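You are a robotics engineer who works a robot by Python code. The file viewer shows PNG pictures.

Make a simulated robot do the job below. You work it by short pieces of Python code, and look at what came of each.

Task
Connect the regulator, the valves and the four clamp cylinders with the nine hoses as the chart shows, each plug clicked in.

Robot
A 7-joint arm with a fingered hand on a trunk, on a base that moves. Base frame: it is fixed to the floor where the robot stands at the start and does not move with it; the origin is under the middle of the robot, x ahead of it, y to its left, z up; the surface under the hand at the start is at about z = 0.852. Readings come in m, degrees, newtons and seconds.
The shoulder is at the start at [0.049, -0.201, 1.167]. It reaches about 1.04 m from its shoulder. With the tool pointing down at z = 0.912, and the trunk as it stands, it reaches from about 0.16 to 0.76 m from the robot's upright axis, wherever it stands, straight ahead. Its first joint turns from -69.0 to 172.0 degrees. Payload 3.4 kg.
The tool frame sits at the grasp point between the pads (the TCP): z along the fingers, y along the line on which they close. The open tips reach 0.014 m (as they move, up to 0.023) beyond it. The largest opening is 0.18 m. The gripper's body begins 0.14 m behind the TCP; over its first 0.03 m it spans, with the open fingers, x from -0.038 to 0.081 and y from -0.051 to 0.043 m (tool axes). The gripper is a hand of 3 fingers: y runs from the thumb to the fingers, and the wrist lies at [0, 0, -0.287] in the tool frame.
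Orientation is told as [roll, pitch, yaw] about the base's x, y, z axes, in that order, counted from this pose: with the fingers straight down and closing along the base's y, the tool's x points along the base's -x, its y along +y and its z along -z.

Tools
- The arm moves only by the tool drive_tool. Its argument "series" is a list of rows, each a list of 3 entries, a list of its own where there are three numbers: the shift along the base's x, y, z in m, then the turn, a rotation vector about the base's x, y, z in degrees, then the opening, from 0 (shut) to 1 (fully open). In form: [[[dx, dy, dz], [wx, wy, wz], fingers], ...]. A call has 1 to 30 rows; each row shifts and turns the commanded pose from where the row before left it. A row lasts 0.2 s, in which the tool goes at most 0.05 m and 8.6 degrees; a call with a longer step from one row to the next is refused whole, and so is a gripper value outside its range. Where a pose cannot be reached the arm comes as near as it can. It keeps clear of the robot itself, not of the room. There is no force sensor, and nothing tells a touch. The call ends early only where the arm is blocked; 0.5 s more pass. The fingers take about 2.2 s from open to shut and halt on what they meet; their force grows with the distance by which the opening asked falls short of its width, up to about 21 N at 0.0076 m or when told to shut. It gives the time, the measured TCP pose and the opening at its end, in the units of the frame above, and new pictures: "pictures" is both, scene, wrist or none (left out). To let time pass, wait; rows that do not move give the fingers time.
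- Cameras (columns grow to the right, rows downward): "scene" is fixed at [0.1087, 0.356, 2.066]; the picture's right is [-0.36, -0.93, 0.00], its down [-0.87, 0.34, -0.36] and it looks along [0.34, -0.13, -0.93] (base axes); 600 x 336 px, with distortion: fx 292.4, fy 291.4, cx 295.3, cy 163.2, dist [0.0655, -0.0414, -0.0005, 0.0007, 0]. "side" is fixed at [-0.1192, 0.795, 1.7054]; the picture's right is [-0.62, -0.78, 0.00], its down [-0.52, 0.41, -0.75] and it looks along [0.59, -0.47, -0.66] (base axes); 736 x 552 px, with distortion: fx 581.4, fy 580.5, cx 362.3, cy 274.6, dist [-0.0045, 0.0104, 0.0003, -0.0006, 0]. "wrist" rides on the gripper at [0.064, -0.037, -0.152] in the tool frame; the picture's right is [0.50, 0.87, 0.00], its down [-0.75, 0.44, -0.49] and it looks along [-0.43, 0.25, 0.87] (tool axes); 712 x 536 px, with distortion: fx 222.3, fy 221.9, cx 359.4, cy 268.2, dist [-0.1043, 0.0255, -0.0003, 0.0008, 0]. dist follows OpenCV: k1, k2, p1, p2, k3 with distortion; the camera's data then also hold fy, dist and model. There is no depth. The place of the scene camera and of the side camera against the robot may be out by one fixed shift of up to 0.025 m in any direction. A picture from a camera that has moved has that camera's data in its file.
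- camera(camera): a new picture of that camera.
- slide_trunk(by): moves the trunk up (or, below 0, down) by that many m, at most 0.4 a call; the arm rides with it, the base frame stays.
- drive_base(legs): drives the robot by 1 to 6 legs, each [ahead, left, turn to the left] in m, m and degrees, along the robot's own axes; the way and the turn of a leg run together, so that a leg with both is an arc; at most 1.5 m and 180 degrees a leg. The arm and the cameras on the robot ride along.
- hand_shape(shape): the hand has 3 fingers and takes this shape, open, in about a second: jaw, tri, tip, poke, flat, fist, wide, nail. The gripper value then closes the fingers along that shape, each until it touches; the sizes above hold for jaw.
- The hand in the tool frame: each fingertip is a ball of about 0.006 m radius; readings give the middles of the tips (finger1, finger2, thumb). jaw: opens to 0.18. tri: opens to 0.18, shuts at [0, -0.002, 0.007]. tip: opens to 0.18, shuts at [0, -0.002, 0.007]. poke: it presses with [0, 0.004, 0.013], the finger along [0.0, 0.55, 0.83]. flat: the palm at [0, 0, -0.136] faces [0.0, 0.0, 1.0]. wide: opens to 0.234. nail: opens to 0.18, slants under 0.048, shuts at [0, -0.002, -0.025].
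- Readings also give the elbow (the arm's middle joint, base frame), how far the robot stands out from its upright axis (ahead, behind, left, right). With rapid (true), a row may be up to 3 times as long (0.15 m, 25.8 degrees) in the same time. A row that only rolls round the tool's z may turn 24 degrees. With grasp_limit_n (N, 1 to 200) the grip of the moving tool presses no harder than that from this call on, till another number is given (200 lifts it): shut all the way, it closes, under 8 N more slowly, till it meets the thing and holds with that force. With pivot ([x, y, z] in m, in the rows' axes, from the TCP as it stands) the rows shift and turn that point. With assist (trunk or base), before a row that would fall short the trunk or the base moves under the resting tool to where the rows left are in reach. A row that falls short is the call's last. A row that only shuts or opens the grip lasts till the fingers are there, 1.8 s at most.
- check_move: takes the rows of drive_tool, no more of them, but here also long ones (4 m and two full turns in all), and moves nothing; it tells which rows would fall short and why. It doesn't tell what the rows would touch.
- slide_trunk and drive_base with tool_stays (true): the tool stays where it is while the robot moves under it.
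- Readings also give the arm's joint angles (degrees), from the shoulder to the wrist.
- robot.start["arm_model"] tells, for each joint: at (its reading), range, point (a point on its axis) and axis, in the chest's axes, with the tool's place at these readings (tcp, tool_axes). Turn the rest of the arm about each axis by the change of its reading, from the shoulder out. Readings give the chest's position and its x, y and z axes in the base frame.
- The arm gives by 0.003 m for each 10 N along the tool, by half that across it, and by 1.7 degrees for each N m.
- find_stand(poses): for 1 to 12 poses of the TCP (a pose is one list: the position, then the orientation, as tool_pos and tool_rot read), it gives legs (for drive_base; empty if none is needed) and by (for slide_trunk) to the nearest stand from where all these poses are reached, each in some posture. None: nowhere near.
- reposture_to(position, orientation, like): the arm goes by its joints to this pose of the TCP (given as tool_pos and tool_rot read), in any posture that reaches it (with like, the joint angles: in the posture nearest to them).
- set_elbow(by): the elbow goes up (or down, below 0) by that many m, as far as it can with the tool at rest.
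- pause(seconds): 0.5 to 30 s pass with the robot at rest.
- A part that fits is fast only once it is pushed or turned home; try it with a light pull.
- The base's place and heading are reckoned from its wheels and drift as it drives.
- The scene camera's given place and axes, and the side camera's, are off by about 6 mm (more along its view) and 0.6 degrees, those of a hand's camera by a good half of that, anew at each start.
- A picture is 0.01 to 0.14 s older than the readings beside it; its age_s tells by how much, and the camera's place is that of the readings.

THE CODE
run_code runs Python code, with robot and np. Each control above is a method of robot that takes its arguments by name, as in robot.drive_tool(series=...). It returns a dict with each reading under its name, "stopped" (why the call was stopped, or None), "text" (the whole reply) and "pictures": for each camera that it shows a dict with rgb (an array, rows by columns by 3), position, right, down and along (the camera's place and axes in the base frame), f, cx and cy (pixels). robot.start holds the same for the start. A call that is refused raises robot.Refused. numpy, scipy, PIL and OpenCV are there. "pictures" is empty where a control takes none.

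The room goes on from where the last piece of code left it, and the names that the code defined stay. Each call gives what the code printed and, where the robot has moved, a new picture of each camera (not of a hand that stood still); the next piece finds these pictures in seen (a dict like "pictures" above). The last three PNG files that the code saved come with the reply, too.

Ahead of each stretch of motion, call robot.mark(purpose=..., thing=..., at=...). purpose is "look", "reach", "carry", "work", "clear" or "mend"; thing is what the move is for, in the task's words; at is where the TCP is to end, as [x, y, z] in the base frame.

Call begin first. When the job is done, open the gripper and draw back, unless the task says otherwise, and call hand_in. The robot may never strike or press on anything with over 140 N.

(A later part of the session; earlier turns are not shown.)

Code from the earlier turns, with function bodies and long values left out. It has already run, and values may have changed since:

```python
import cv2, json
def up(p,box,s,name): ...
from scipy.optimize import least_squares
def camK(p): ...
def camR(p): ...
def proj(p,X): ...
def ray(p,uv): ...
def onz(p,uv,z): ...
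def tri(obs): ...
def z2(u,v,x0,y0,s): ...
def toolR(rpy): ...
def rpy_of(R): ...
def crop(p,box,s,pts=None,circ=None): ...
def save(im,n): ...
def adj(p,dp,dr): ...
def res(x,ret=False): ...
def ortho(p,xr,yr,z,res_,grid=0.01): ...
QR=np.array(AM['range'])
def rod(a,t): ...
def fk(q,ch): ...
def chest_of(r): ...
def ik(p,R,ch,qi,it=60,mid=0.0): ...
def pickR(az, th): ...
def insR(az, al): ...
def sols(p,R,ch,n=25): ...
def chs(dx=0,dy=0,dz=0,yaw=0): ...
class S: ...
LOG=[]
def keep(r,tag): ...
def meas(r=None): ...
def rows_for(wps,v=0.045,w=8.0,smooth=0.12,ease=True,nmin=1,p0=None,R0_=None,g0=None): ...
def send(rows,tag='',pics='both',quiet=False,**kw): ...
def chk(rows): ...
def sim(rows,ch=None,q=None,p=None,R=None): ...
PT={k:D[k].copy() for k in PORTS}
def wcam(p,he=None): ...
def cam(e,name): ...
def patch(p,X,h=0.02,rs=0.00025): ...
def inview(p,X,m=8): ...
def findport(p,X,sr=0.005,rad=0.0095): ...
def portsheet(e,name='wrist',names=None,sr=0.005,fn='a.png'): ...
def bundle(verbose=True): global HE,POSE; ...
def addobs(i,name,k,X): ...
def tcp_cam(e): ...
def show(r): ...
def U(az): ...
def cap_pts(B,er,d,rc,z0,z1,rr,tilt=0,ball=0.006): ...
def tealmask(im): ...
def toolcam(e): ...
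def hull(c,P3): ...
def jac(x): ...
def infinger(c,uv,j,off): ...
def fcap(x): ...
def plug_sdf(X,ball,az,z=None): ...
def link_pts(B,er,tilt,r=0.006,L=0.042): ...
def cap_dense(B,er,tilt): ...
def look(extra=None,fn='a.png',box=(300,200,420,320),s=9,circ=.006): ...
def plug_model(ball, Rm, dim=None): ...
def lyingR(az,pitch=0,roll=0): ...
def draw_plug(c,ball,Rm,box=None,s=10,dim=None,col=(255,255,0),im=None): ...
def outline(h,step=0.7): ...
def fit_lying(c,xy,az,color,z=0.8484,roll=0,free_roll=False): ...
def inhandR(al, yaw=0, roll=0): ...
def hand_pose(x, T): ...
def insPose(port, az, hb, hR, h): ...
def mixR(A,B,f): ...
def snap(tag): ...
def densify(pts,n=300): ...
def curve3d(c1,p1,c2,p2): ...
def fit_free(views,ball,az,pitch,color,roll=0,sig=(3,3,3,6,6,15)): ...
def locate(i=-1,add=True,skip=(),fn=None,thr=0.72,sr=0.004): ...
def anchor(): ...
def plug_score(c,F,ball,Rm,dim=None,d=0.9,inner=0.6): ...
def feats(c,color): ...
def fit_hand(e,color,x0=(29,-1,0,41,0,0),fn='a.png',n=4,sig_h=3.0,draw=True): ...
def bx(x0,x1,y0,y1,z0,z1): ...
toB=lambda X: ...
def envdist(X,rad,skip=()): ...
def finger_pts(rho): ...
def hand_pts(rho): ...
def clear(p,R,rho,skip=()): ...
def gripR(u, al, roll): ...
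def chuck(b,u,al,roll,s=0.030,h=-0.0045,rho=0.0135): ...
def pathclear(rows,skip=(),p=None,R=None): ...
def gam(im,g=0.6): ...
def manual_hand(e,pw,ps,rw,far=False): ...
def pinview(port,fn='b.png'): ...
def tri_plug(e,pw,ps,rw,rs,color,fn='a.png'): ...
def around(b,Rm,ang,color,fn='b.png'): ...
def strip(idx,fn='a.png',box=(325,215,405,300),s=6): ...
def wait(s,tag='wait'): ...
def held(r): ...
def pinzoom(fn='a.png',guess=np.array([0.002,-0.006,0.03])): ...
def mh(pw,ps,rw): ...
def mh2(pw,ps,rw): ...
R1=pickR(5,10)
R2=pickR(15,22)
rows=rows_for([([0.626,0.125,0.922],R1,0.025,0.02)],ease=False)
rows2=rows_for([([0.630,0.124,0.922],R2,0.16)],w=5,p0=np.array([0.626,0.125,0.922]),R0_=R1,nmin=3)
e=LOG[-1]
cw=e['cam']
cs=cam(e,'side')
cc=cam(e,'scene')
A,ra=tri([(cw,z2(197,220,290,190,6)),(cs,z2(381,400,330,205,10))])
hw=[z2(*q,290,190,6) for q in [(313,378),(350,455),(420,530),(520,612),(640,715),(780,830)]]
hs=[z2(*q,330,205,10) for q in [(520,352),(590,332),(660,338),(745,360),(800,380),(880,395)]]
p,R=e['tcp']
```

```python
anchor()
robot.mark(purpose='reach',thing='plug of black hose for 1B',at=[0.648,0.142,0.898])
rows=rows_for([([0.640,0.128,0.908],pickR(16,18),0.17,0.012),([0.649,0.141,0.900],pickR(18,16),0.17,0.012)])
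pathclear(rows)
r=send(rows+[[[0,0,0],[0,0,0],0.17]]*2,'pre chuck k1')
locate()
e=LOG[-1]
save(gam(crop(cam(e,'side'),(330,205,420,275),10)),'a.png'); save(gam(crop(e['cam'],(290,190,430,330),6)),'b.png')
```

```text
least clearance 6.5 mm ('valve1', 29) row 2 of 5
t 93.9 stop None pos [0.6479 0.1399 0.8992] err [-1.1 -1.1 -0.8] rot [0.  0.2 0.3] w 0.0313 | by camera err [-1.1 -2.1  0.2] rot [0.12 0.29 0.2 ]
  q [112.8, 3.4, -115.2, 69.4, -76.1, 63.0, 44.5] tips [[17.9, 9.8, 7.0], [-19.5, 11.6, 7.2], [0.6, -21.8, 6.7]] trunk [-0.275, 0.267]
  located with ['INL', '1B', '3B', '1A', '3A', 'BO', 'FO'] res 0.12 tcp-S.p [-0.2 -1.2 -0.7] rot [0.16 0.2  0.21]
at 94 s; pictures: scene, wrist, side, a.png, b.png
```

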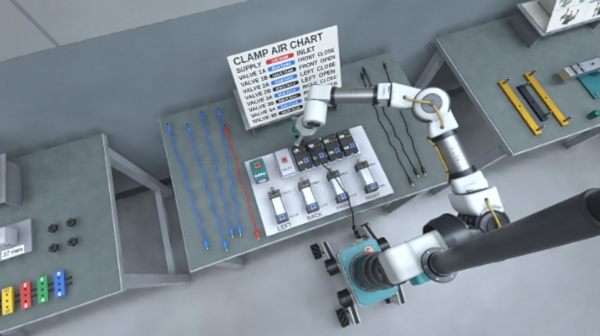

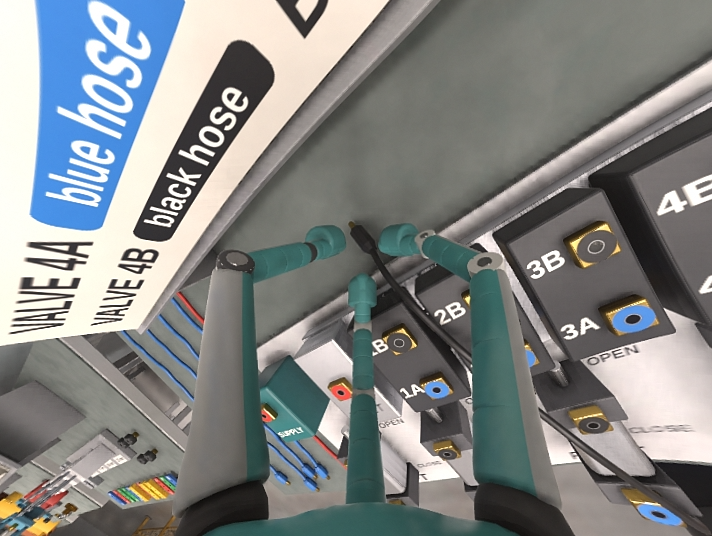

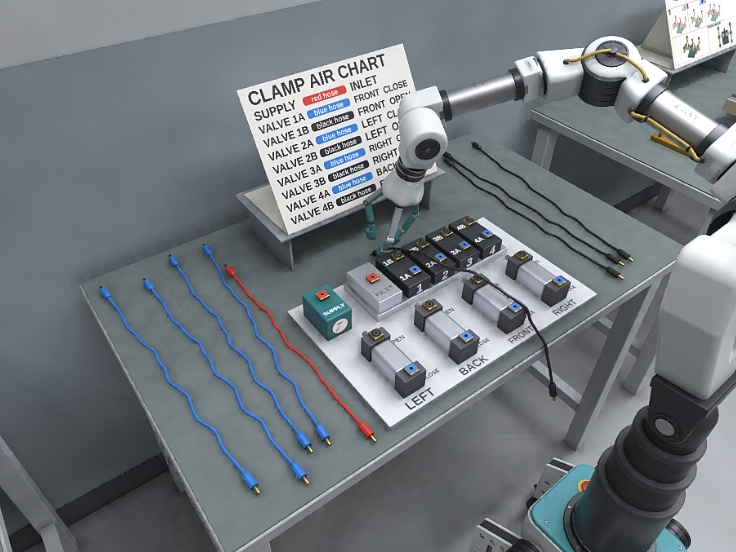

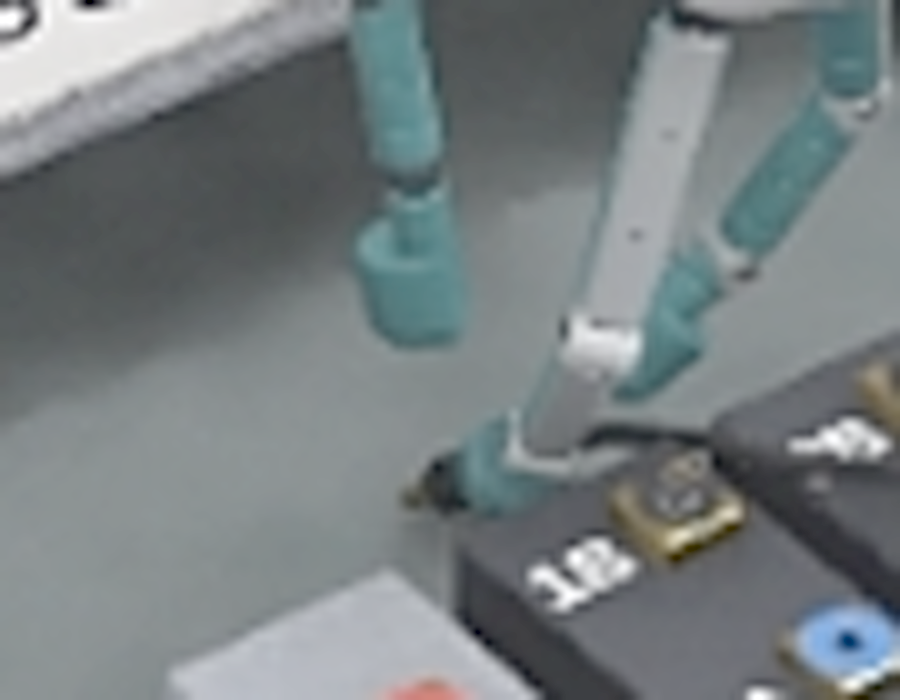

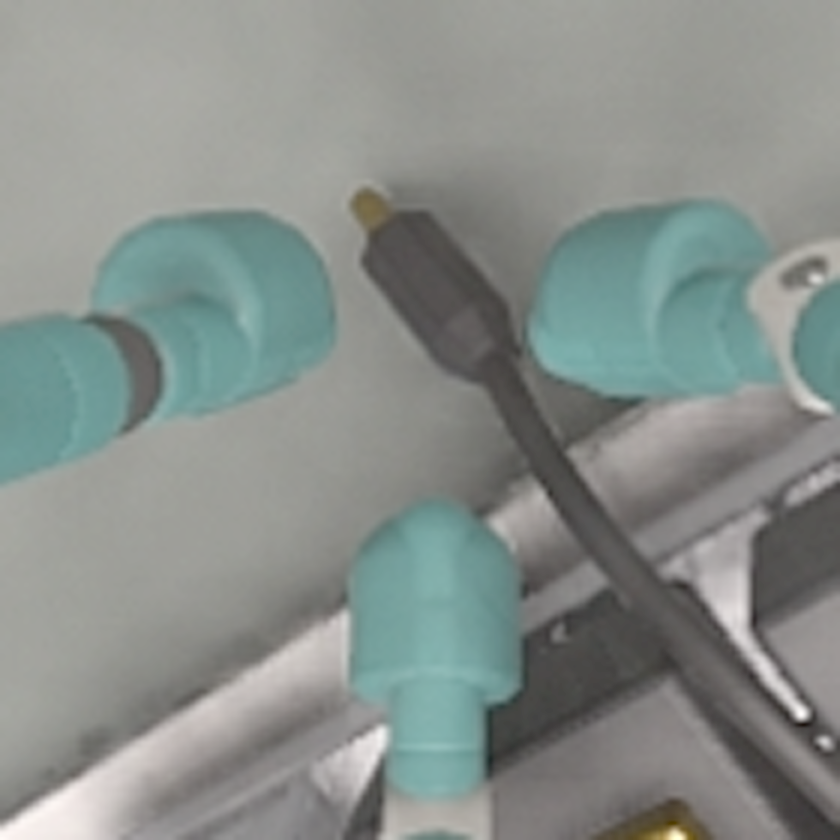

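```python
e=LOG[-1]; cw=e['cam']; cs=cam(e,'side')
A,ra=tri([(cw,z2(367,204,290,190,6)),(cs,z2(412,495,330,205,10))]); print(A,ra)
d=ray(cw,z2(492,362,290,190,6))[0]; o=cw['position']-A; bq=o@d; disc=bq*bq-(o@o-0.042**2); B=cw['position']+d*(-bq-np.sqrt(disc)); dd=A-B
az=np.degrees(np.arctan2(dd[1],dd[0])); pit=np.degrees(np.arcsin(-dd[2]/0.042)); print(B,az,pit)
b,Rm,ang=fit_free([cw],A,az,pit,'k',sig=(.7,.7,.7,3,3,25)); print(b,ang)
save(np.hstack([draw_plug(cw,b,Rm,s=9),draw_plug(cs,b,Rm,s=9)]),'a.png')
u=Rm[:,0]
for al in (20,27,33,40,45):
    for roll in (0,15):
        p,R=chuck(b,u,al,roll,s=0.029,h=-0.0055)
        print(al,roll,p,clear(p,R,0.0195),clear(p,R,0.012))
```

```text
[0.6782 0.1469 0.8427] [array([-0., -0.]), array([0., 0.])]
[0.6477 0.138  0.8702] 16.184812914568404 40.9262798630679
[0.6779 0.147  0.8418] [16.1115 39.7562 14.2088]
20 0 [0.6549 0.1404 0.8664] (np.float64(-0.013676170306334688), 'valve1', 36) (np.float64(-0.010459895981119731), 'valve1', 37)
20 15 [0.655  0.1394 0.8663] (np.float64(-0.007013676125795243), 'valve2', 16) (np.float64(-0.005367091299201715), 'valve2', 16)
27 0 [0.656  0.1407 0.8661] (np.float64(-0.008742027176891175), 'valve1', 36) (np.float64(-0.005089365363200587), 'valve1', 37)
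27 15 [0.6563 0.1396 0.866 ] (np.float64(0.0012311743315505152), 'valve1', 36) (np.float64(0.0034194445659081448), 'valve1', 36)
33 0 [0.657  0.141  0.8657] (np.float64(-0.00396924100396011), 'valve1', 36) (np.float64(-0.00020585392912733473), 'valve1', 36)
33 15 [0.6573 0.1398 0.8656] (np.float64(0.005538932994944351), 'table', 0) (np.float64(0.007860563321379526), 'table', 0)
40 0 [0.6581 0.1413 0.8652] (np.float64(0.003023762517945643), 'valve1', 36) (np.float64(0.006319053829320172), 'valve1', 36)
40 15 [0.6584 0.1401 0.8651] (np.float64(0.0028699183808850517), 'shelf', 64) (np.float64(0.006154113705364041), 'shelf', 64)
45 0 [0.6589 0.1415 0.8647] (np.float64(0.001387532434032869), 'shelf', 64) (np.float64(0.004664671820394546), 'shelf', 64)
45 15 [0.6591 0.1403 0.8646] (np.float64(-0.004084799134374688), 'shelf', 64) (np.float64(-0.0002741424585263738), 'shelf', 64)
at 94 s; pictures: a.png
```

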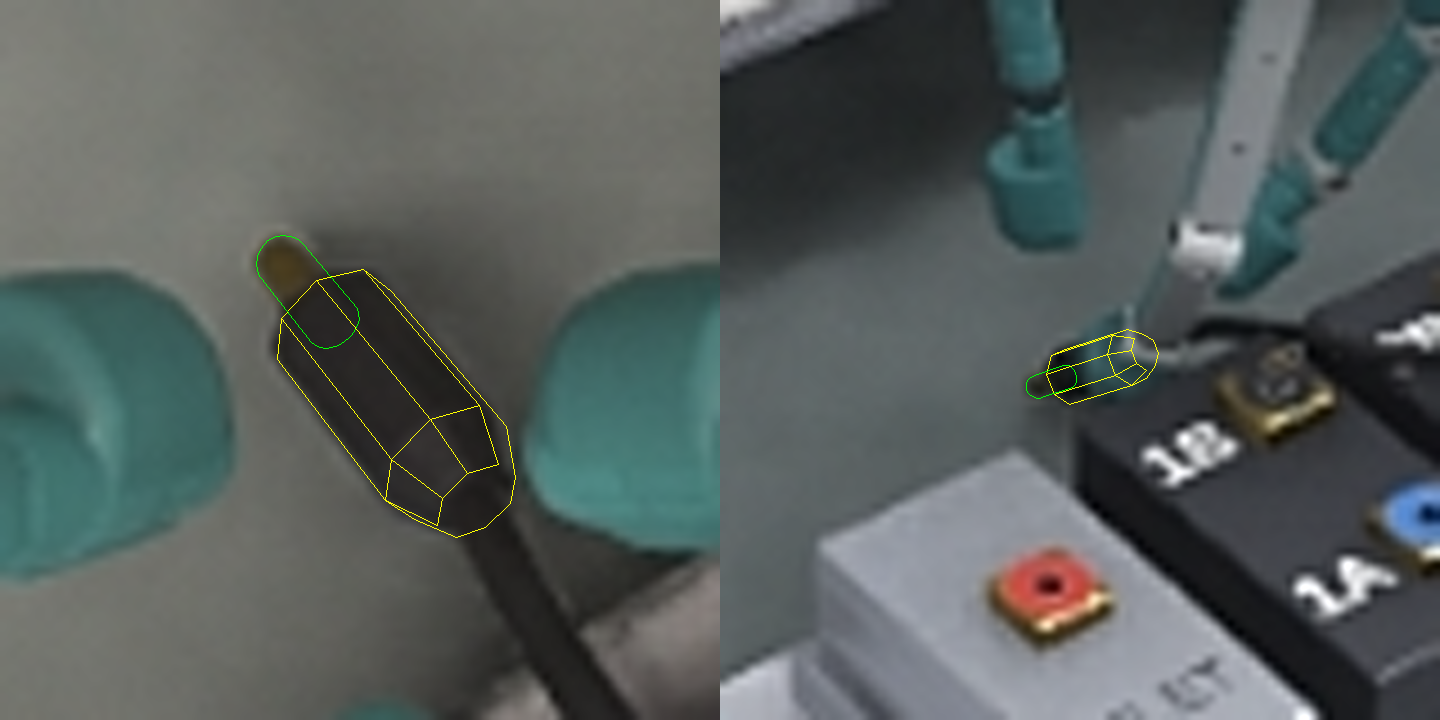

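```python
b=onz(cw,proj(cw,b),0.8436)[0] if onz(cw,proj(cw,b),0.8436).ndim==2 else onz(cw,proj(cw,b),0.8436); print(b)
anchor()
p,R=chuck(b,u,33,15,s=0.029,h=-0.0055); top=R@inhandR(33)[:,2]
robot.mark(purpose='reach',thing='plug of black hose for 1B',at=p.tolist())
rows=rows_for([(p+0.014*top-0.004*u,R,0.15,0.012),(p,R,0.15,0.006)],w=5)
pathclear(rows)
r=send(rows+[[[0,0,0],[0,0,0],0.15]]*2,'chuck pose k1')
locate()
b2,Rm2,ang2,A=around(b,Rm,ang,'k')
```

```text
[0.6778 0.1464 0.8436]
  least clearance 6.6 mm ('valve1', 32) row 0 of 7
t 95.7 stop None pos [0.6581 0.1414 0.8677] err [0.9 2.2 0.3] rot [ 0.1 -0.1  0.3] w 0.0261 | by camera err [ 1.9  3.3 -1.1] rot [ 0.15 -0.09  0.15]
  q [109.0, 7.8, -116.2, 71.6, -75.8, 53.0, 55.6] tips [[16.4, 10.0, 7.6], [-18.8, 9.6, 7.1], [-0.6, -19.2, 8.0]] trunk [-0.275, 0.267]
  located with ['1B', '2A'] res 0.03 tcp-S.p [ 1.8  2.9 -0.9] rot [ 0.15 -0.09  0.16]
  plug [0.6779 0.1469 0.843 ] [17.3 40.1 23.8]
  tips in plug axes [[-29.1, -14.0, -7.4], [-29.0, 21.2, -7.0], [-13.0, 3.0, 16.9]]
at 96 s; pictures: scene, wrist, side, b.png
```

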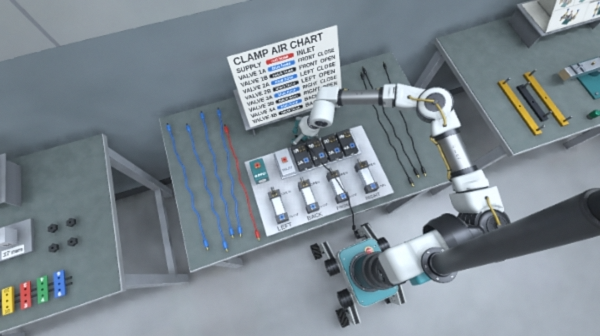

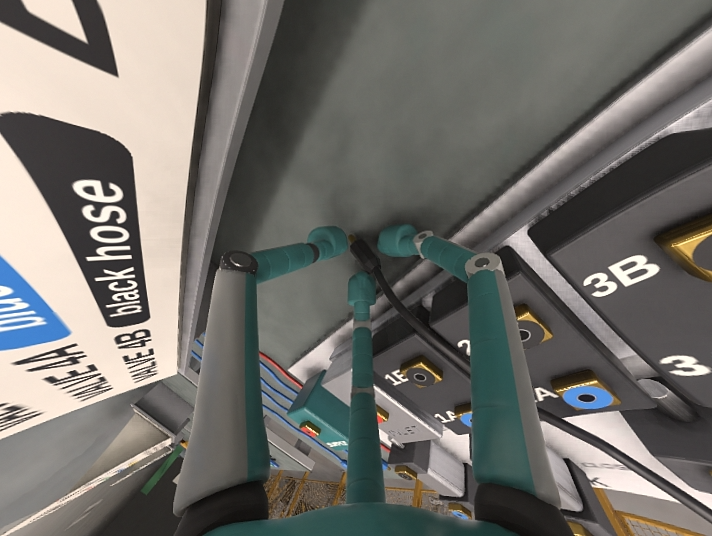

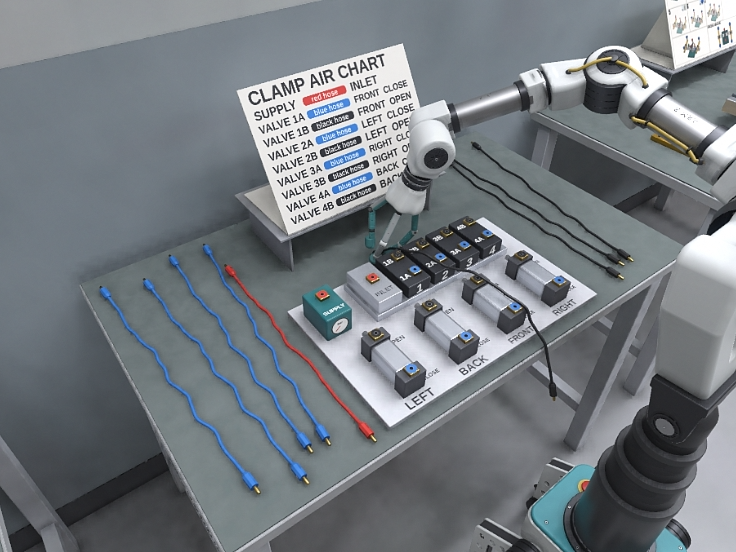

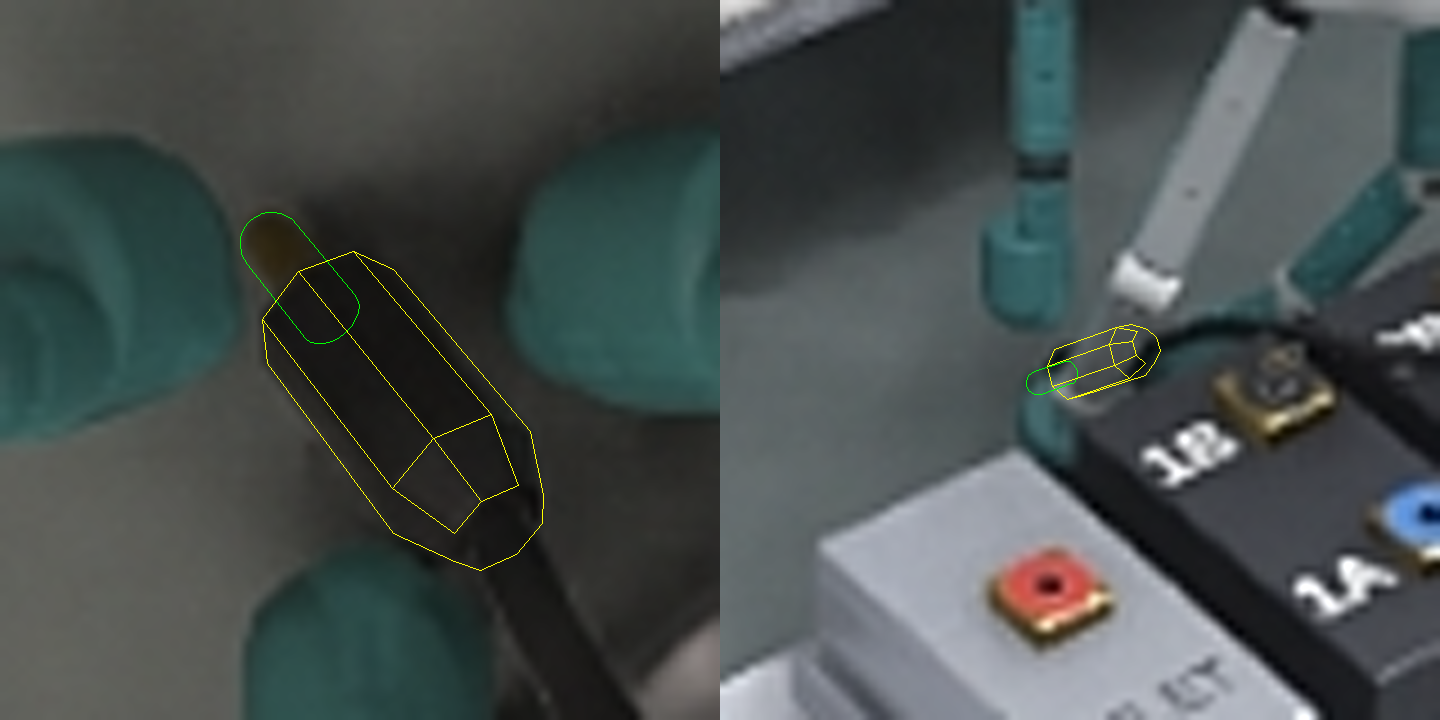

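```python
anchor()
p1=S.p-0.0028*A[:,1]
robot.mark(purpose='reach',thing='plug of black hose for 1B',at=p1.tolist())
rows=[[(p1-S.p).tolist(),[0,0,0],0.13],[[0,0,0],[0,0,0],0.11],[[0,0,0],[0,0,0],0.055],[[0,0,0],[0,0,0],0.055]]
hb=np.array([0.001,-0.005,0.031]); hR=inhandR(24)
pI,RI=insPose(PT['1B'],-22,hb,hR,0.016)
wp=[(p1+[-0.008,0,0.035],mixR(S.R,RI,0.15),0.055,0.018),(np.r_[p1[:2]*0.6+pI[:2]*0.4,0.945],mixR(S.R,RI,0.55),0.055,0.025),(pI+[0.004,0,0.008],RI,0.055,0.025),(pI,RI,0.055,0.008)]
rows2=rows_for(wp,w=6,p0=p1,g0=0.055)
pathclear(rows+rows2); sim(rows+rows2)
```

```text
least clearance 6.4 mm ('table', 0) row 0 of 15
sim n 15 q [ 103.   -6. -109.   32.  -48.   99.   59.] worst 0.0002 margin 16 elbow [ 0.43 -0.13  1.21]
at 96 s; pictures: none, as the robot has not moved
```

```python
print(QR)
for AZ in (-22,-35,-50):
    pI,RI=insPose(PT['1B'],AZ,hb,hR,0.016)
    wp=[(p1+[-0.008,0,0.035],mixR(S.R,RI,0.15),0.055,0.018),(np.r_[p1[:2]*0.6+pI[:2]*0.4,0.945],mixR(S.R,RI,0.55),0.055,0.025),(pI+[0.004,0,0.008],RI,0.055,0.025),(pI,RI,0.055,0.008)]
    rows2=rows_for(wp,w=6,p0=p1,g0=0.055); sim(rows+rows2)
```

```text
[[ -66.  170.]
 [ -23.  147.]
 [-147.  147.]
 [   2.  144.]
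 [-164.  164.]
 [-115.  115.]
 [-172.  172.]]
sim n 15 q [ 103.   -6. -109.   32.  -48.   99.   59.] worst 0.0002 margin 16 elbow [ 0.43 -0.13  1.21]
sim n 16 q [ 104.    0. -108.   43.  -48.   91.   75.] worst 0.0002 margin 23 elbow [ 0.43 -0.17  1.22]
sim n 18 q [ 105.    7. -107.   55.  -49.   82.   92.] worst 0.0001 margin 28 elbow [ 0.43 -0.21  1.22]
at 96 s; pictures: none, as the robot has not moved
```

```python
AZ=-32
pI,RI=insPose(PT['1B'],AZ,hb,hR,0.014)
wp=[(p1+[-0.008,0,0.035],mixR(S.R,RI,0.15),0.055,0.018),(np.r_[p1[:2]*0.6+pI[:2]*0.4,0.945],mixR(S.R,RI,0.55),0.055,0.025),(pI+[0.004,0,0.008],RI,0.055,0.025),(pI,RI,0.055,0.008)]
rows2=rows_for(wp,w=6,p0=p1,g0=0.055)
r=send(rows,'chuck k1')
print(held(r))
if r['gripper_width']>0.0115:
    robot.mark(purpose='carry',thing='plug of black hose to port 1B',at=pI.tolist())
    r=send(rows2+[[[0,0,0],[0,0,0],0.055]],'above 1B')
locate(); pinzoom()
```

```text
t 97.2 stop None pos [0.6564 0.1386 0.8666] err [-2.9 -0.8  0.7] rot [ 0.1 -0.2  0.3] w 0.0172 | by camera err [ 0.6 -0.4  2.3] rot [ 0.35 -0.13  0.15]
  q [109.1, 8.2, -116.3, 72.0, -75.9, 52.9, 55.6] tips [[9.4, 4.4, 5.6], [-11.0, 6.2, 5.0], [0.6, -9.3, 5.1]] trunk [-0.275, 0.267]
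True
t 100.3 stop None pos [0.5863 0.1489 0.9562] err [-1.2 -3.2  1.6] rot [-0.  -0.2  0.4] w 0.0158 | by camera err [-1.1 -2.7  1.8] rot [ 0.01 -0.15  0.3 ]
  q [105.2, -0.7, -110.2, 43.0, -46.0, 91.1, 71.3] tips [[7.9, 5.0, 6.4], [-11.0, 6.2, 5.0], [0.6, -9.3, 5.1]] trunk [-0.275, 0.267]
  located with ['2B', '3B', '1A', '2A', '3A', 'BO', 'FO', 'BC'] res 0.14 tcp-S.p [-0.5 -2.7  1.2] rot [ 0.03 -0.15  0.25]
at 101 s; pictures: scene, wrist, side, a.png
```

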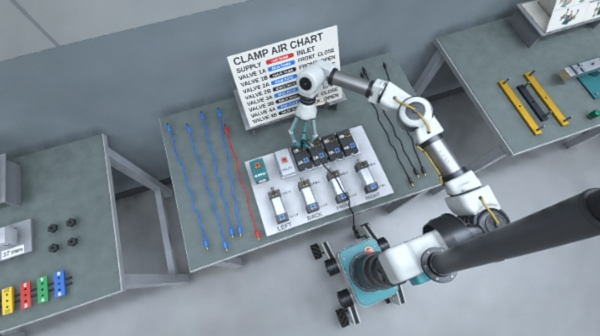

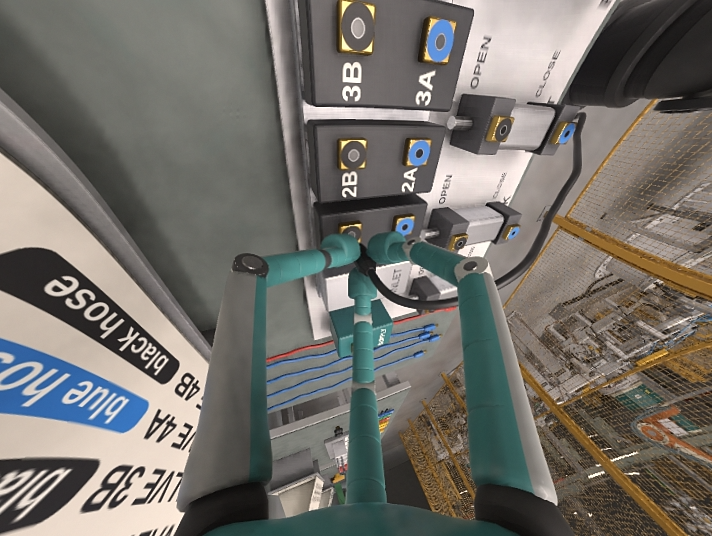

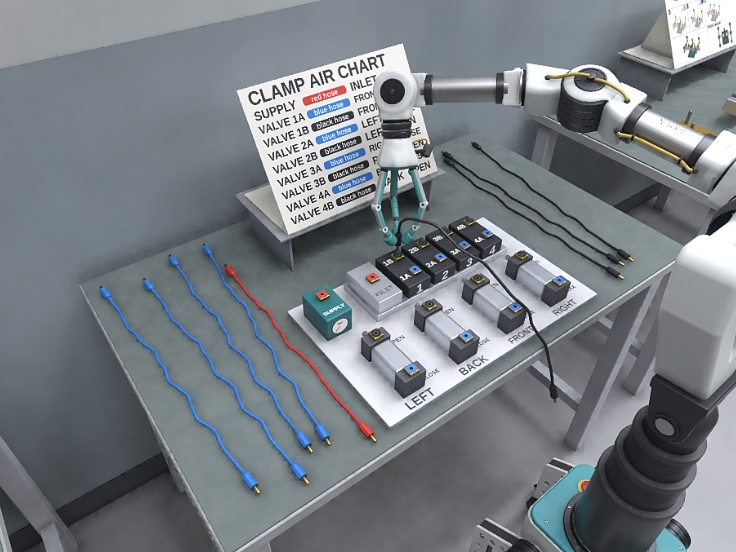

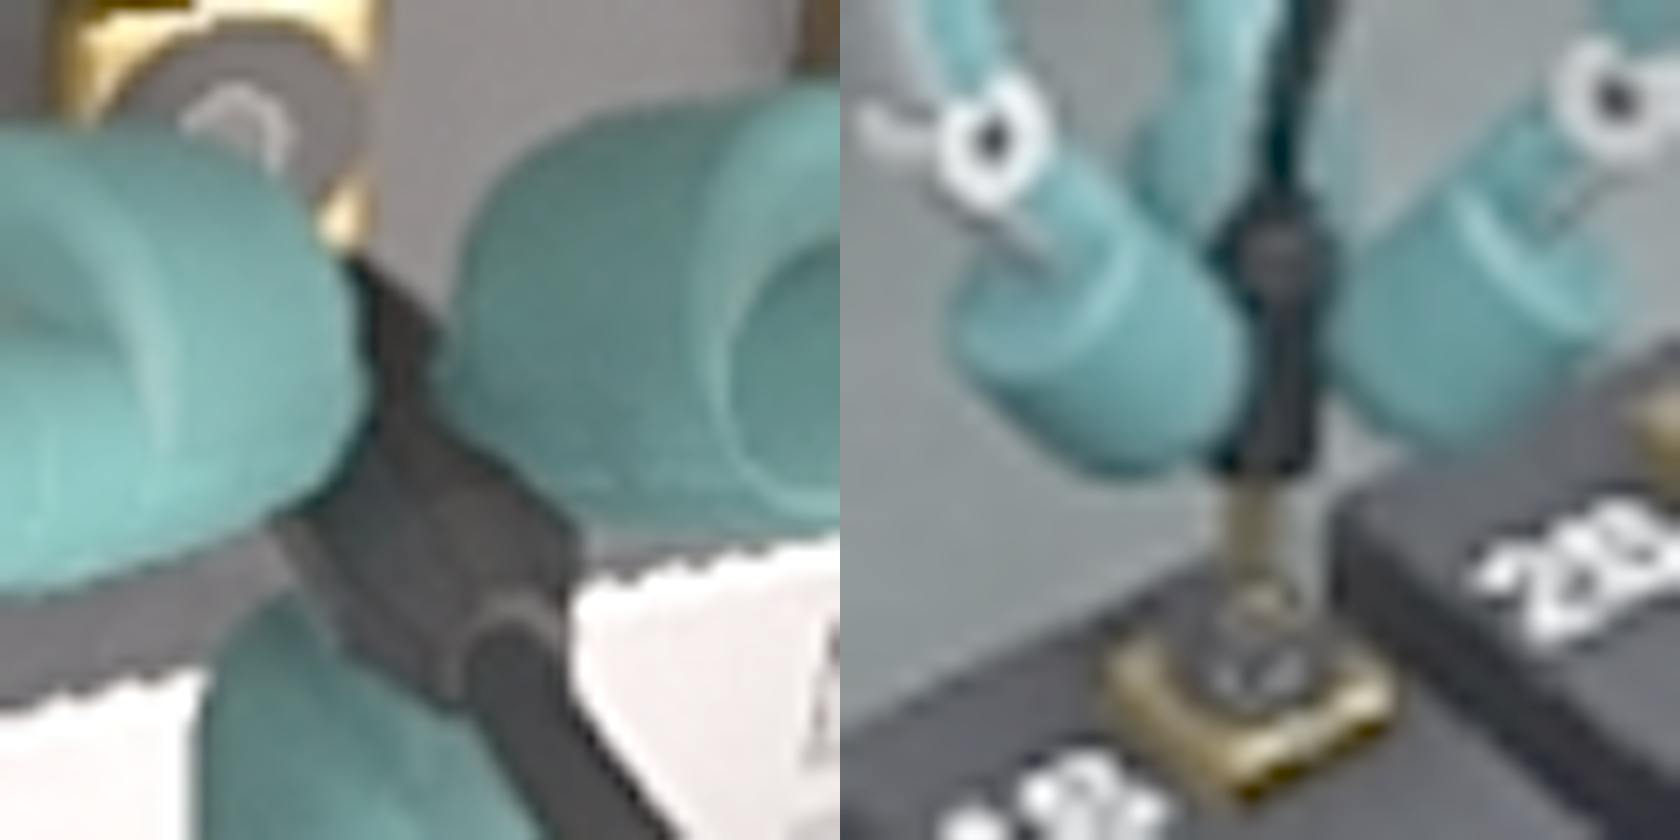

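```python
def hand_fit(e,pts,edges,tipsig=0.8,x0=None,quiet=False):
    # pts: (cam name, s behind ball in mm, pixel, sigma px); edges: (cam name, pixel, signed radius mm)
    p,R=e['tcp']; C={'w':e['cam'],'s':cam(e,'side'),'c':cam(e,'scene') if 'scene' in e['pics'] else None}; T=np.array(e['r']['fingertips'])
    def un(x):
        hu=np.array([x[3],x[4],1.]); hu/=np.linalg.norm(hu); return x[:3]*1e-3,hu
    def f(x):
        hb,hu=un(x); B=p+R@hb; u=R@hu; o=[]
        for n,s_,px,sg in pts: o+=list((proj(C[n],B-u*s_*1e-3)[0]-np.array(px))/sg)
        for n,px,rad in edges:
            d=ray(C[n],px)[0]; nn=np.cross(d,u); nn/=np.linalg.norm(nn); o.append((abs((C[n]['position']-B)@nn)*1e3-rad)/0.35)
        Q=T-hb; rad=np.linalg.norm(Q-np.outer(Q@hu,hu),axis=1)*1e3
        if tipsig: o+=list((rad-rad.mean())/tipsig)
        return np.array(o)
    s_=least_squares(f,np.array([1,-5,31,0,-0.3]) if x0 is None else x0,x_scale=[1,1,1,.03,.03]); hb,hu=un(s_.x)
    t=np.array([0,-1.,0]); t-=hu*(t@hu); t/=np.linalg.norm(t); hR=np.c_[hu,np.cross(t,hu),t]; Q=(T-hb)@hR*1e3
    cov=np.linalg.inv(s_.jac.T@s_.jac); Cb=R@cov[:3,:3]@R.T
    if not quiet: print('hb',(hb*1e3).round(1),'hu',hu.round(3),'alpha %.1f'%np.degrees(np.arccos(hu[2])),'sd',np.sqrt(np.diag(Cb)).round(2),'res',s_.fun.round(1).tolist(),'\n  tips',Q.round(1).tolist(),'radial',np.linalg.norm(Q[:,1:],axis=1).round(1))
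    return hb,hR
W=lambda u,v:z2(u,v,335,225,14)
Sd=lambda u,v:z2(u-840,v,*S.sb,21)
e=LOG[-1]
hb,hR=hand_fit(e,[('s',0,Sd(1252,560),0.4),('s',42,Sd(1280,200),0.7),('w',42,W(505,650),0.7)],[('w',W(440,335),6.87),('w',W(560,520),6.87),('w',W(272,525),6.87),('s',Sd(1316,450),6.87),('s',Sd(1212,255),6.87),('s',Sd(1338,265),6.87)])
pinview('1B')
```

```text
hb [-3.  -7.  31.5] hu [-0.062 -0.338  0.939] alpha 20.1 sd [0.97 1.17 1.04] res [-1.5, -1.4, -0.0, -0.1, -1.1, -0.5, 0.4, -0.9, 0.6, -1.1, -2.6, -1.1, -1.0, -0.1, 1.1] 
  tips [[-28.3, -9.3, -2.6], [-28.9, 9.7, -3.7], [-24.2, -1.9, 11.1]] radial [ 9.6 10.4 11.3]
  pin ball - port (mm) [ 3.1 -0.2 13.9] axis [-0.027  0.091 -0.995]
at 101 s; pictures: b.png
```

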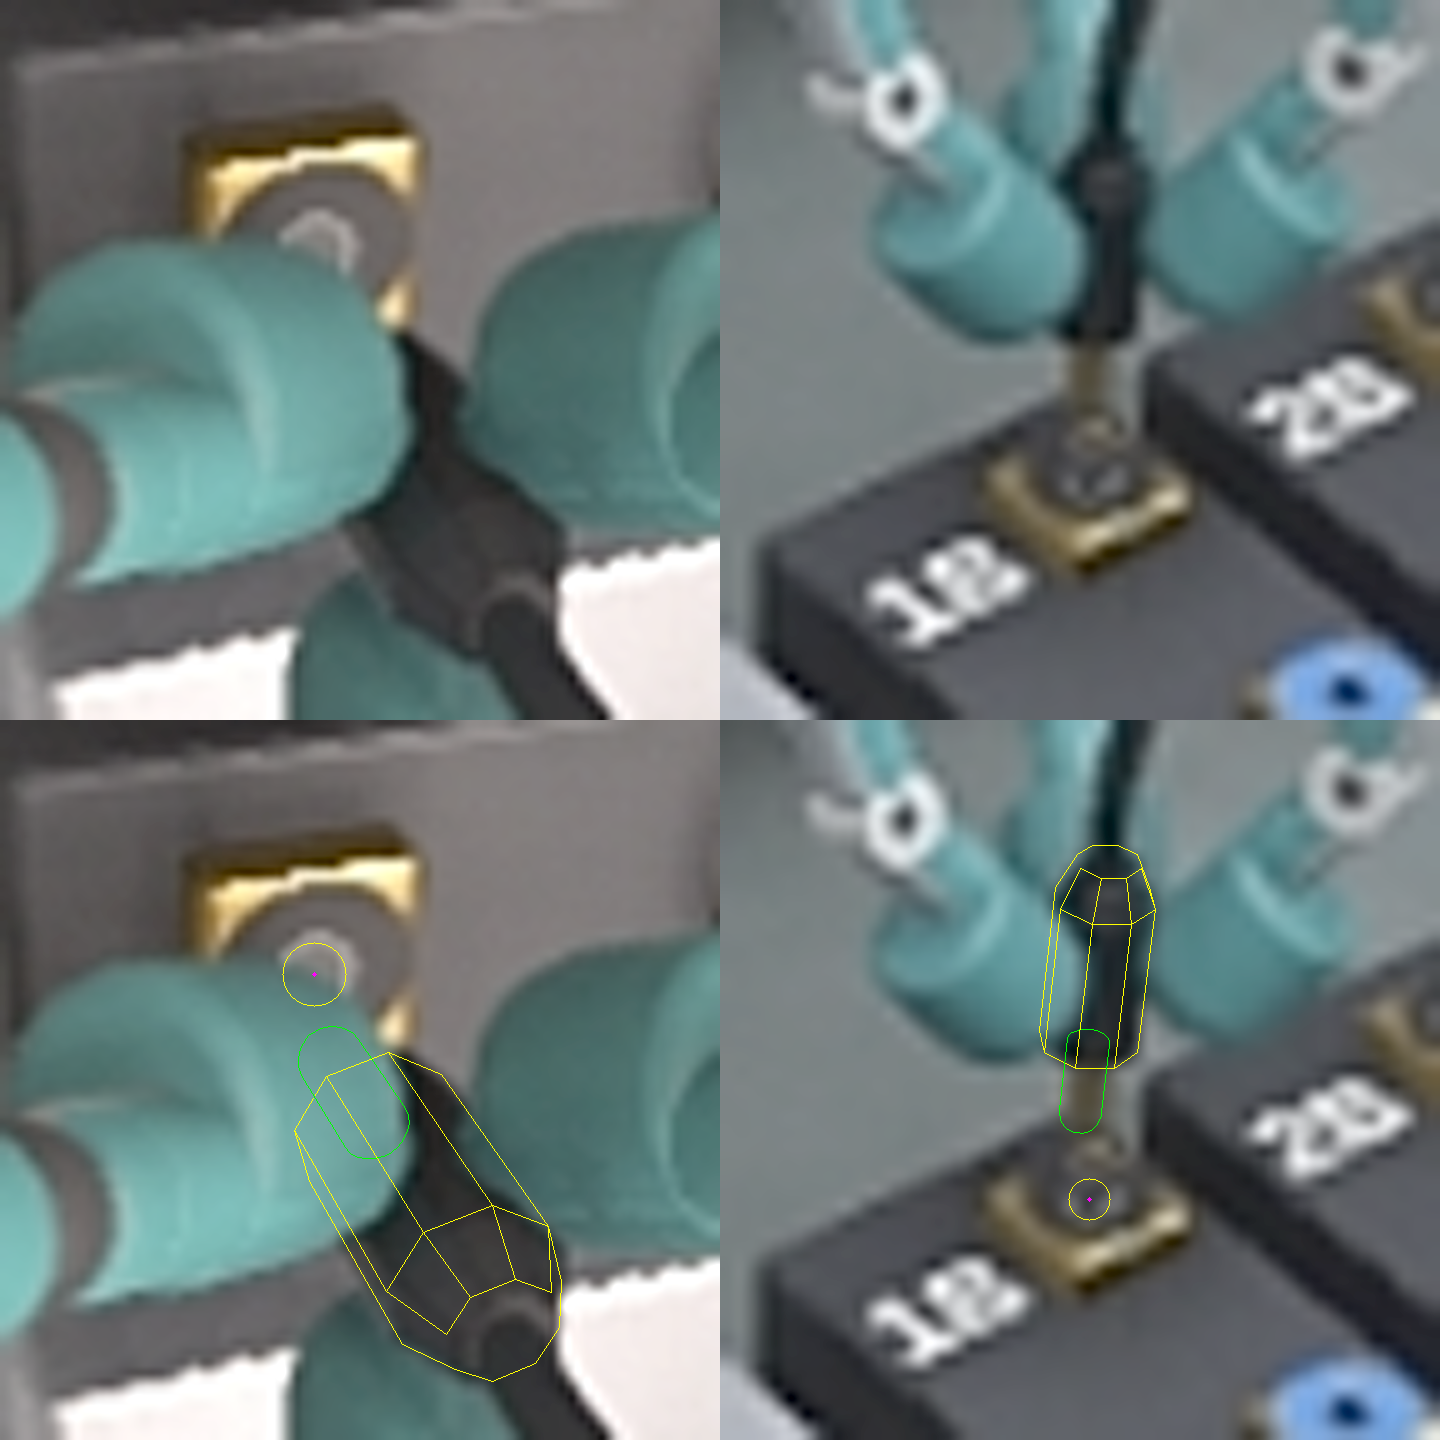

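```python
e=LOG[-1]; cw=e['cam']; cs=cam(e,'side')
def vline(im,c,box,s,P,hs=(0,0.06),col=(0,255,255)):
    uv=proj(c,np.array([P+[0,0,h] for h in np.linspace(*hs,7)])); q=np.round((uv+.5-np.array(box[:2]))*s-.5).astype(np.int32)
    cv2.polylines(im,[q],False,col,1)
    for k in q: cv2.circle(im,tuple(int(v) for v in k),2,col,-1)
    return im
out=[]
for k in ('1B','2B','1A','2A'):
    m=proj(cw,PT[k])[0].astype(int); bx=(m[0]-18,m[1]-18,m[0]+18,m[1]+18); out.append(gam(crop(cw,bx,10,[PT[k]],0.0036),.75))
top=np.hstack(out)
(x0,y0,s0),(x1,y1,s1)=S.bx
a=vline(gam(crop(cw,(x0,y0,x0+72,y0+72),10),.7),cw,(x0,y0),10,PT['1B']); b_=vline(gam(crop(cs,(x1,y1,x1+48,y1+48),15),.7),cs,(x1,y1),15,PT['1B'])
save(np.vstack([top,np.hstack([a,b_])]),'a.png')
```

```text
at 101 s; pictures: a.png
```

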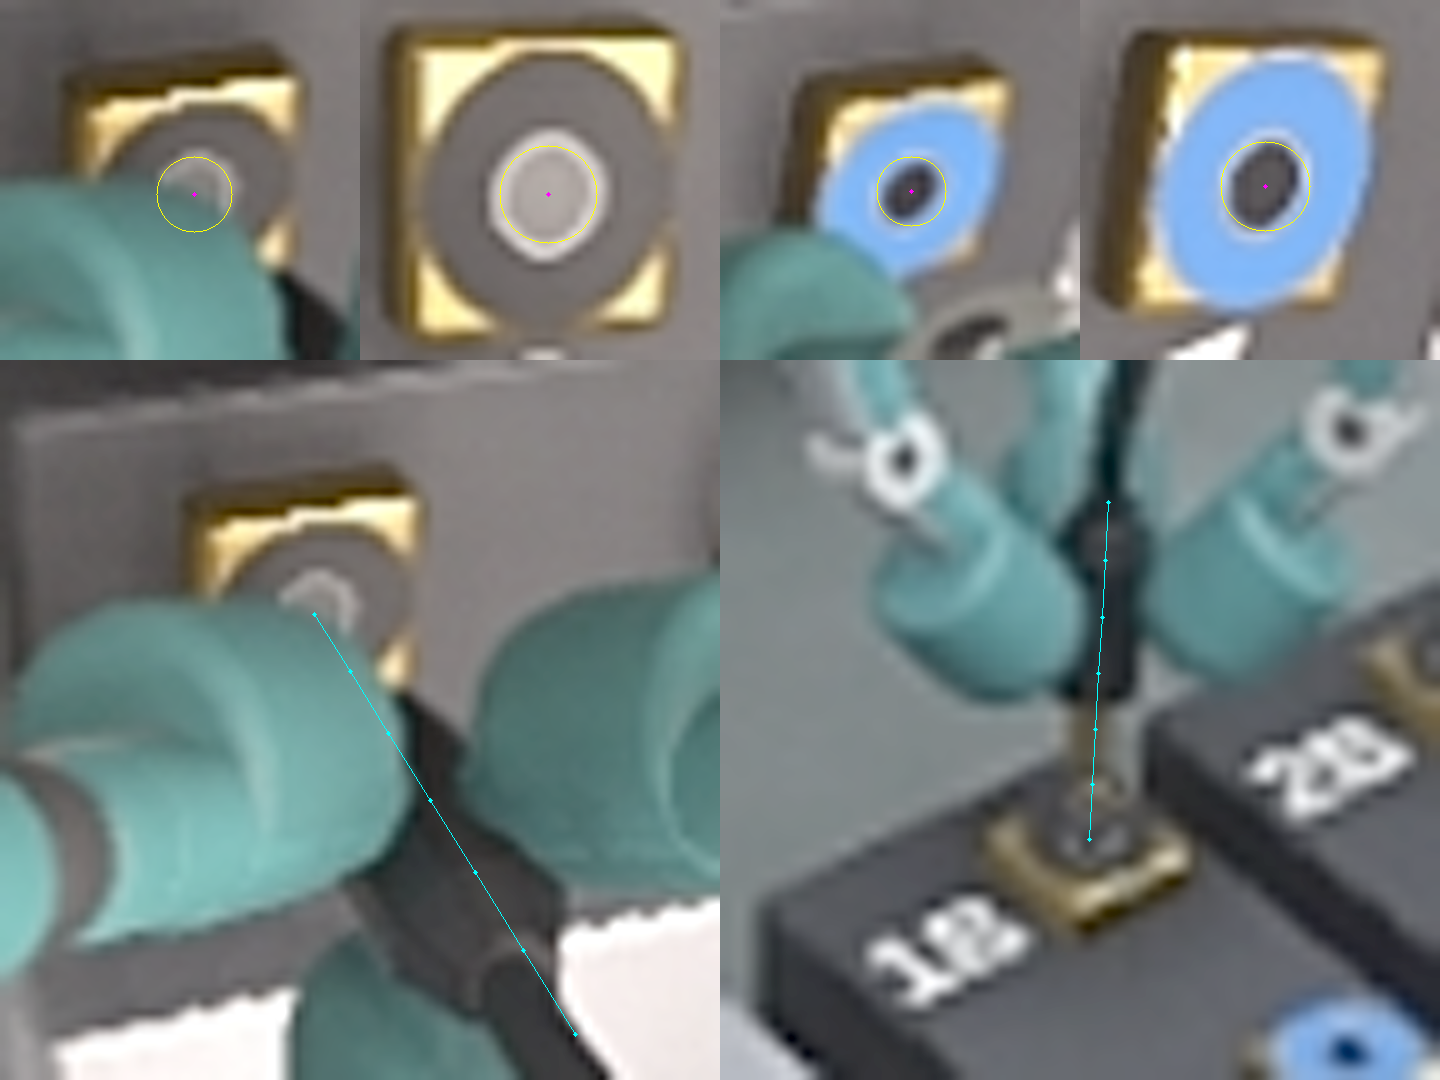

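```python
def hand_fit(e,pts,edges=(),rims=(),tipsig=1.0,x0=None,quiet=False):
    p,R=e['tcp']; C={'w':e['cam'],'s':cam(e,'side'),'c':cam(e,'scene') if 'scene' in e['pics'] else None}; T=np.array(e['r']['fingertips'])
    def un(x):
        hu=np.array([x[3],x[4],1.]); hu/=np.linalg.norm(hu); return x[:3]*1e-3,hu
    def f(x):
        hb,hu=un(x); B=p+R@hb; u=R@hu; o=[]
        for n,s_,px,sg in pts: o+=list((proj(C[n],B-u*s_*1e-3)[0]-np.array(px))/np.array(sg))
        for n,px,rad in edges:
            d=ray(C[n],px)[0]; nn=np.cross(d,u); nn/=np.linalg.norm(nn); o.append((abs((C[n]['position']-B)@nn)*1e3-rad)/0.35)
        for n,px,s_,rad in rims:
            d=ray(C[n],px)[0]; O=B-u*s_*1e-3; X=C[n]['position']+d*((O-C[n]['position'])@u)/(d@u); o.append((np.linalg.norm(X-O)*1e3-rad)/0.4)
        Q=T-hb; rad=np.linalg.norm(Q-np.outer(Q@hu,hu),axis=1)*1e3
        if tipsig: o+=list((rad-rad.mean())/tipsig)
        return np.array(o)
    s_=least_squares(f,np.array([0,-5,31,0,-0.3]) if x0 is None else x0,x_scale=[1,1,1,.03,.03]); hb,hu=un(s_.x)
    t=np.array([0,-1.,0]); t-=hu*(t@hu); t/=np.linalg.norm(t); hR=np.c_[hu,np.cross(t,hu),t]; Q=(T-hb)@hR*1e3
    cov=np.linalg.inv(s_.jac.T@s_.jac); Cb=R@cov[:3,:3]@R.T
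    if not quiet: print('hb',(hb*1e3).round(1),'hu',hu.round(3),'alpha %.1f'%np.degrees(np.arccos(hu[2])),'sd',np.sqrt(np.diag(Cb)).round(2),'res',s_.fun.round(1).tolist(),'\n  tips',Q.round(1).tolist(),'radial',np.linalg.norm(Q[:,1:],axis=1).round(1))
    return hb,hR
W2=lambda u,v:z2(u,v,*S.bx[0]); S2=lambda u,v:z2(u-720,v,*S.bx[1])
hb,hR=hand_fit(e,[('s',0,S2(1087,398),(0.2,0.7)),('s',42,S2(1105,145),(0.3,1.0)),('w',42,W2(513,622),0.6)],
  [('w',W2(352,535),6.87),('w',W2(385,590),6.87)],[('w',W2(405,333),12,6.9),('w',W2(440,355),12,6.9),('w',W2(464,384),12,6.9),('w',W2(558,530),36,6.9),('w',W2(400,612),36,6.9),('w',W2(560,580),36,6.9)])
pinview('1B')
```

```text
hb [-2.1 -6.8 31. ] hu [-0.027 -0.35   0.936] alpha 20.6 sd [0.51 0.59 0.61] res [-0.0, -0.9, 0.2, -0.3, -0.8, 0.1, 0.9, 0.1, 0.7, -0.9, 1.1, -0.3, -0.5, -0.0, -0.9, -0.3, 1.2] 
  tips [[-27.4, -9.3, -2.3], [-28.7, 9.7, -3.1], [-23.4, -1.9, 11.5]] radial [ 9.6 10.2 11.6]
  pin ball - port (mm) [ 2.5 -1.  14.4] axis [-0.035  0.055 -0.998]
at 101 s; pictures: b.png
```

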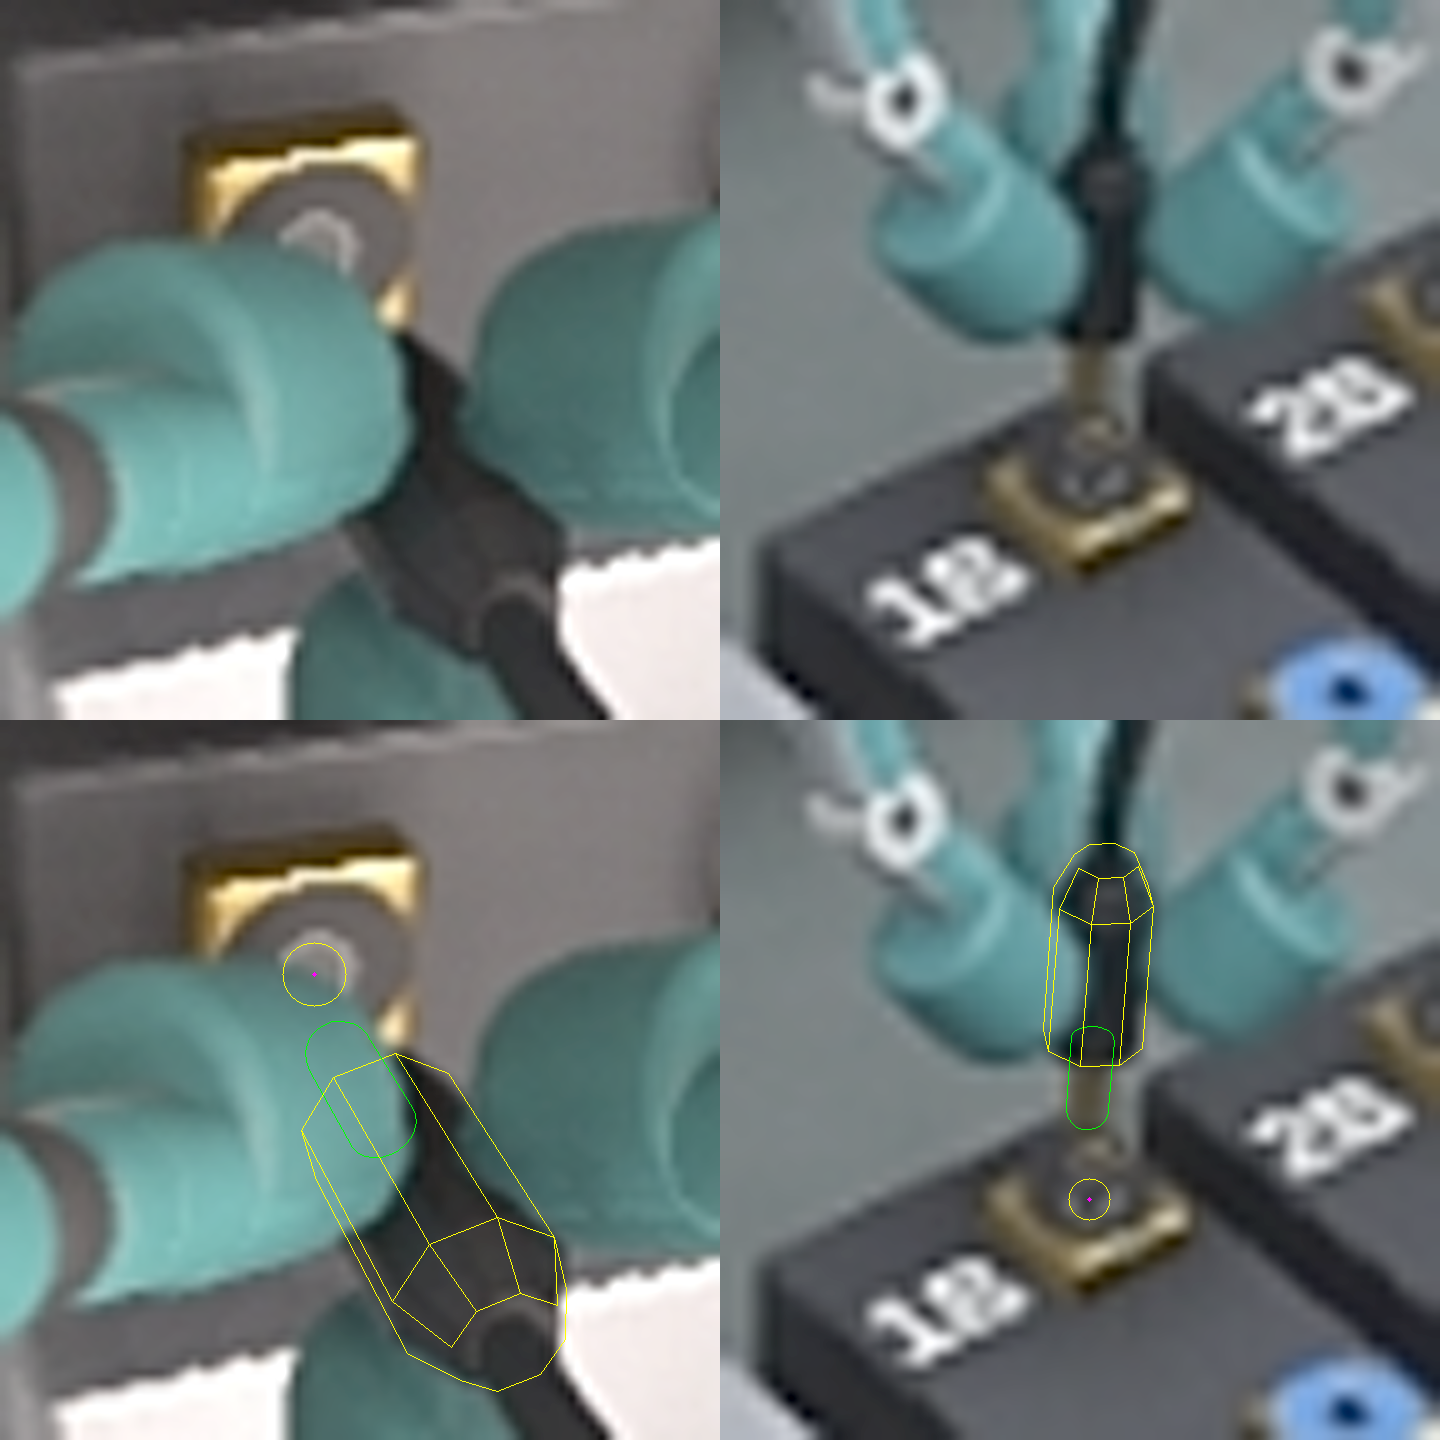

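```python
anchor()
robot.mark(purpose='work',thing='plug of black hose into port 1B',at=(S.p+[-0.002,0.0007,-0.026]).tolist())
r=send([[[-0.0015,0.0005,-0.005],[0,0,0],0.055],[[-0.0006,0.0002,-0.0045],[0,0,0],0.055]],'just above 1B')
locate(); pinview('1B')
```

```text
t 101.8 stop None pos [0.5847 0.1509 0.9464] err [-0.1  0.8  0.1] rot [-0.  -0.2  0.4] w 0.0153 | by camera err [-0.1  0.4  0.7] rot [-0.03 -0.11  0.32]
  q [104.6, -0.6, -110.3, 43.6, -46.4, 90.2, 71.5] tips [[8.5, 7.4, 5.9], [-11.0, 6.2, 5.0], [-0.1, -9.8, 6.1]] trunk [-0.275, 0.267]
  located with ['2B', '3B', '1A', '2A', '3A', 'BO', 'FO', 'BC'] res 0.14 tcp-S.p [ 0.5  0.5 -0.3] rot [-0.02 -0.15  0.23]
  pin ball - port (mm) [1.  0.2 4.7] axis [-0.035  0.054 -0.998]
at 102 s; pictures: scene, wrist, side, b.png
```

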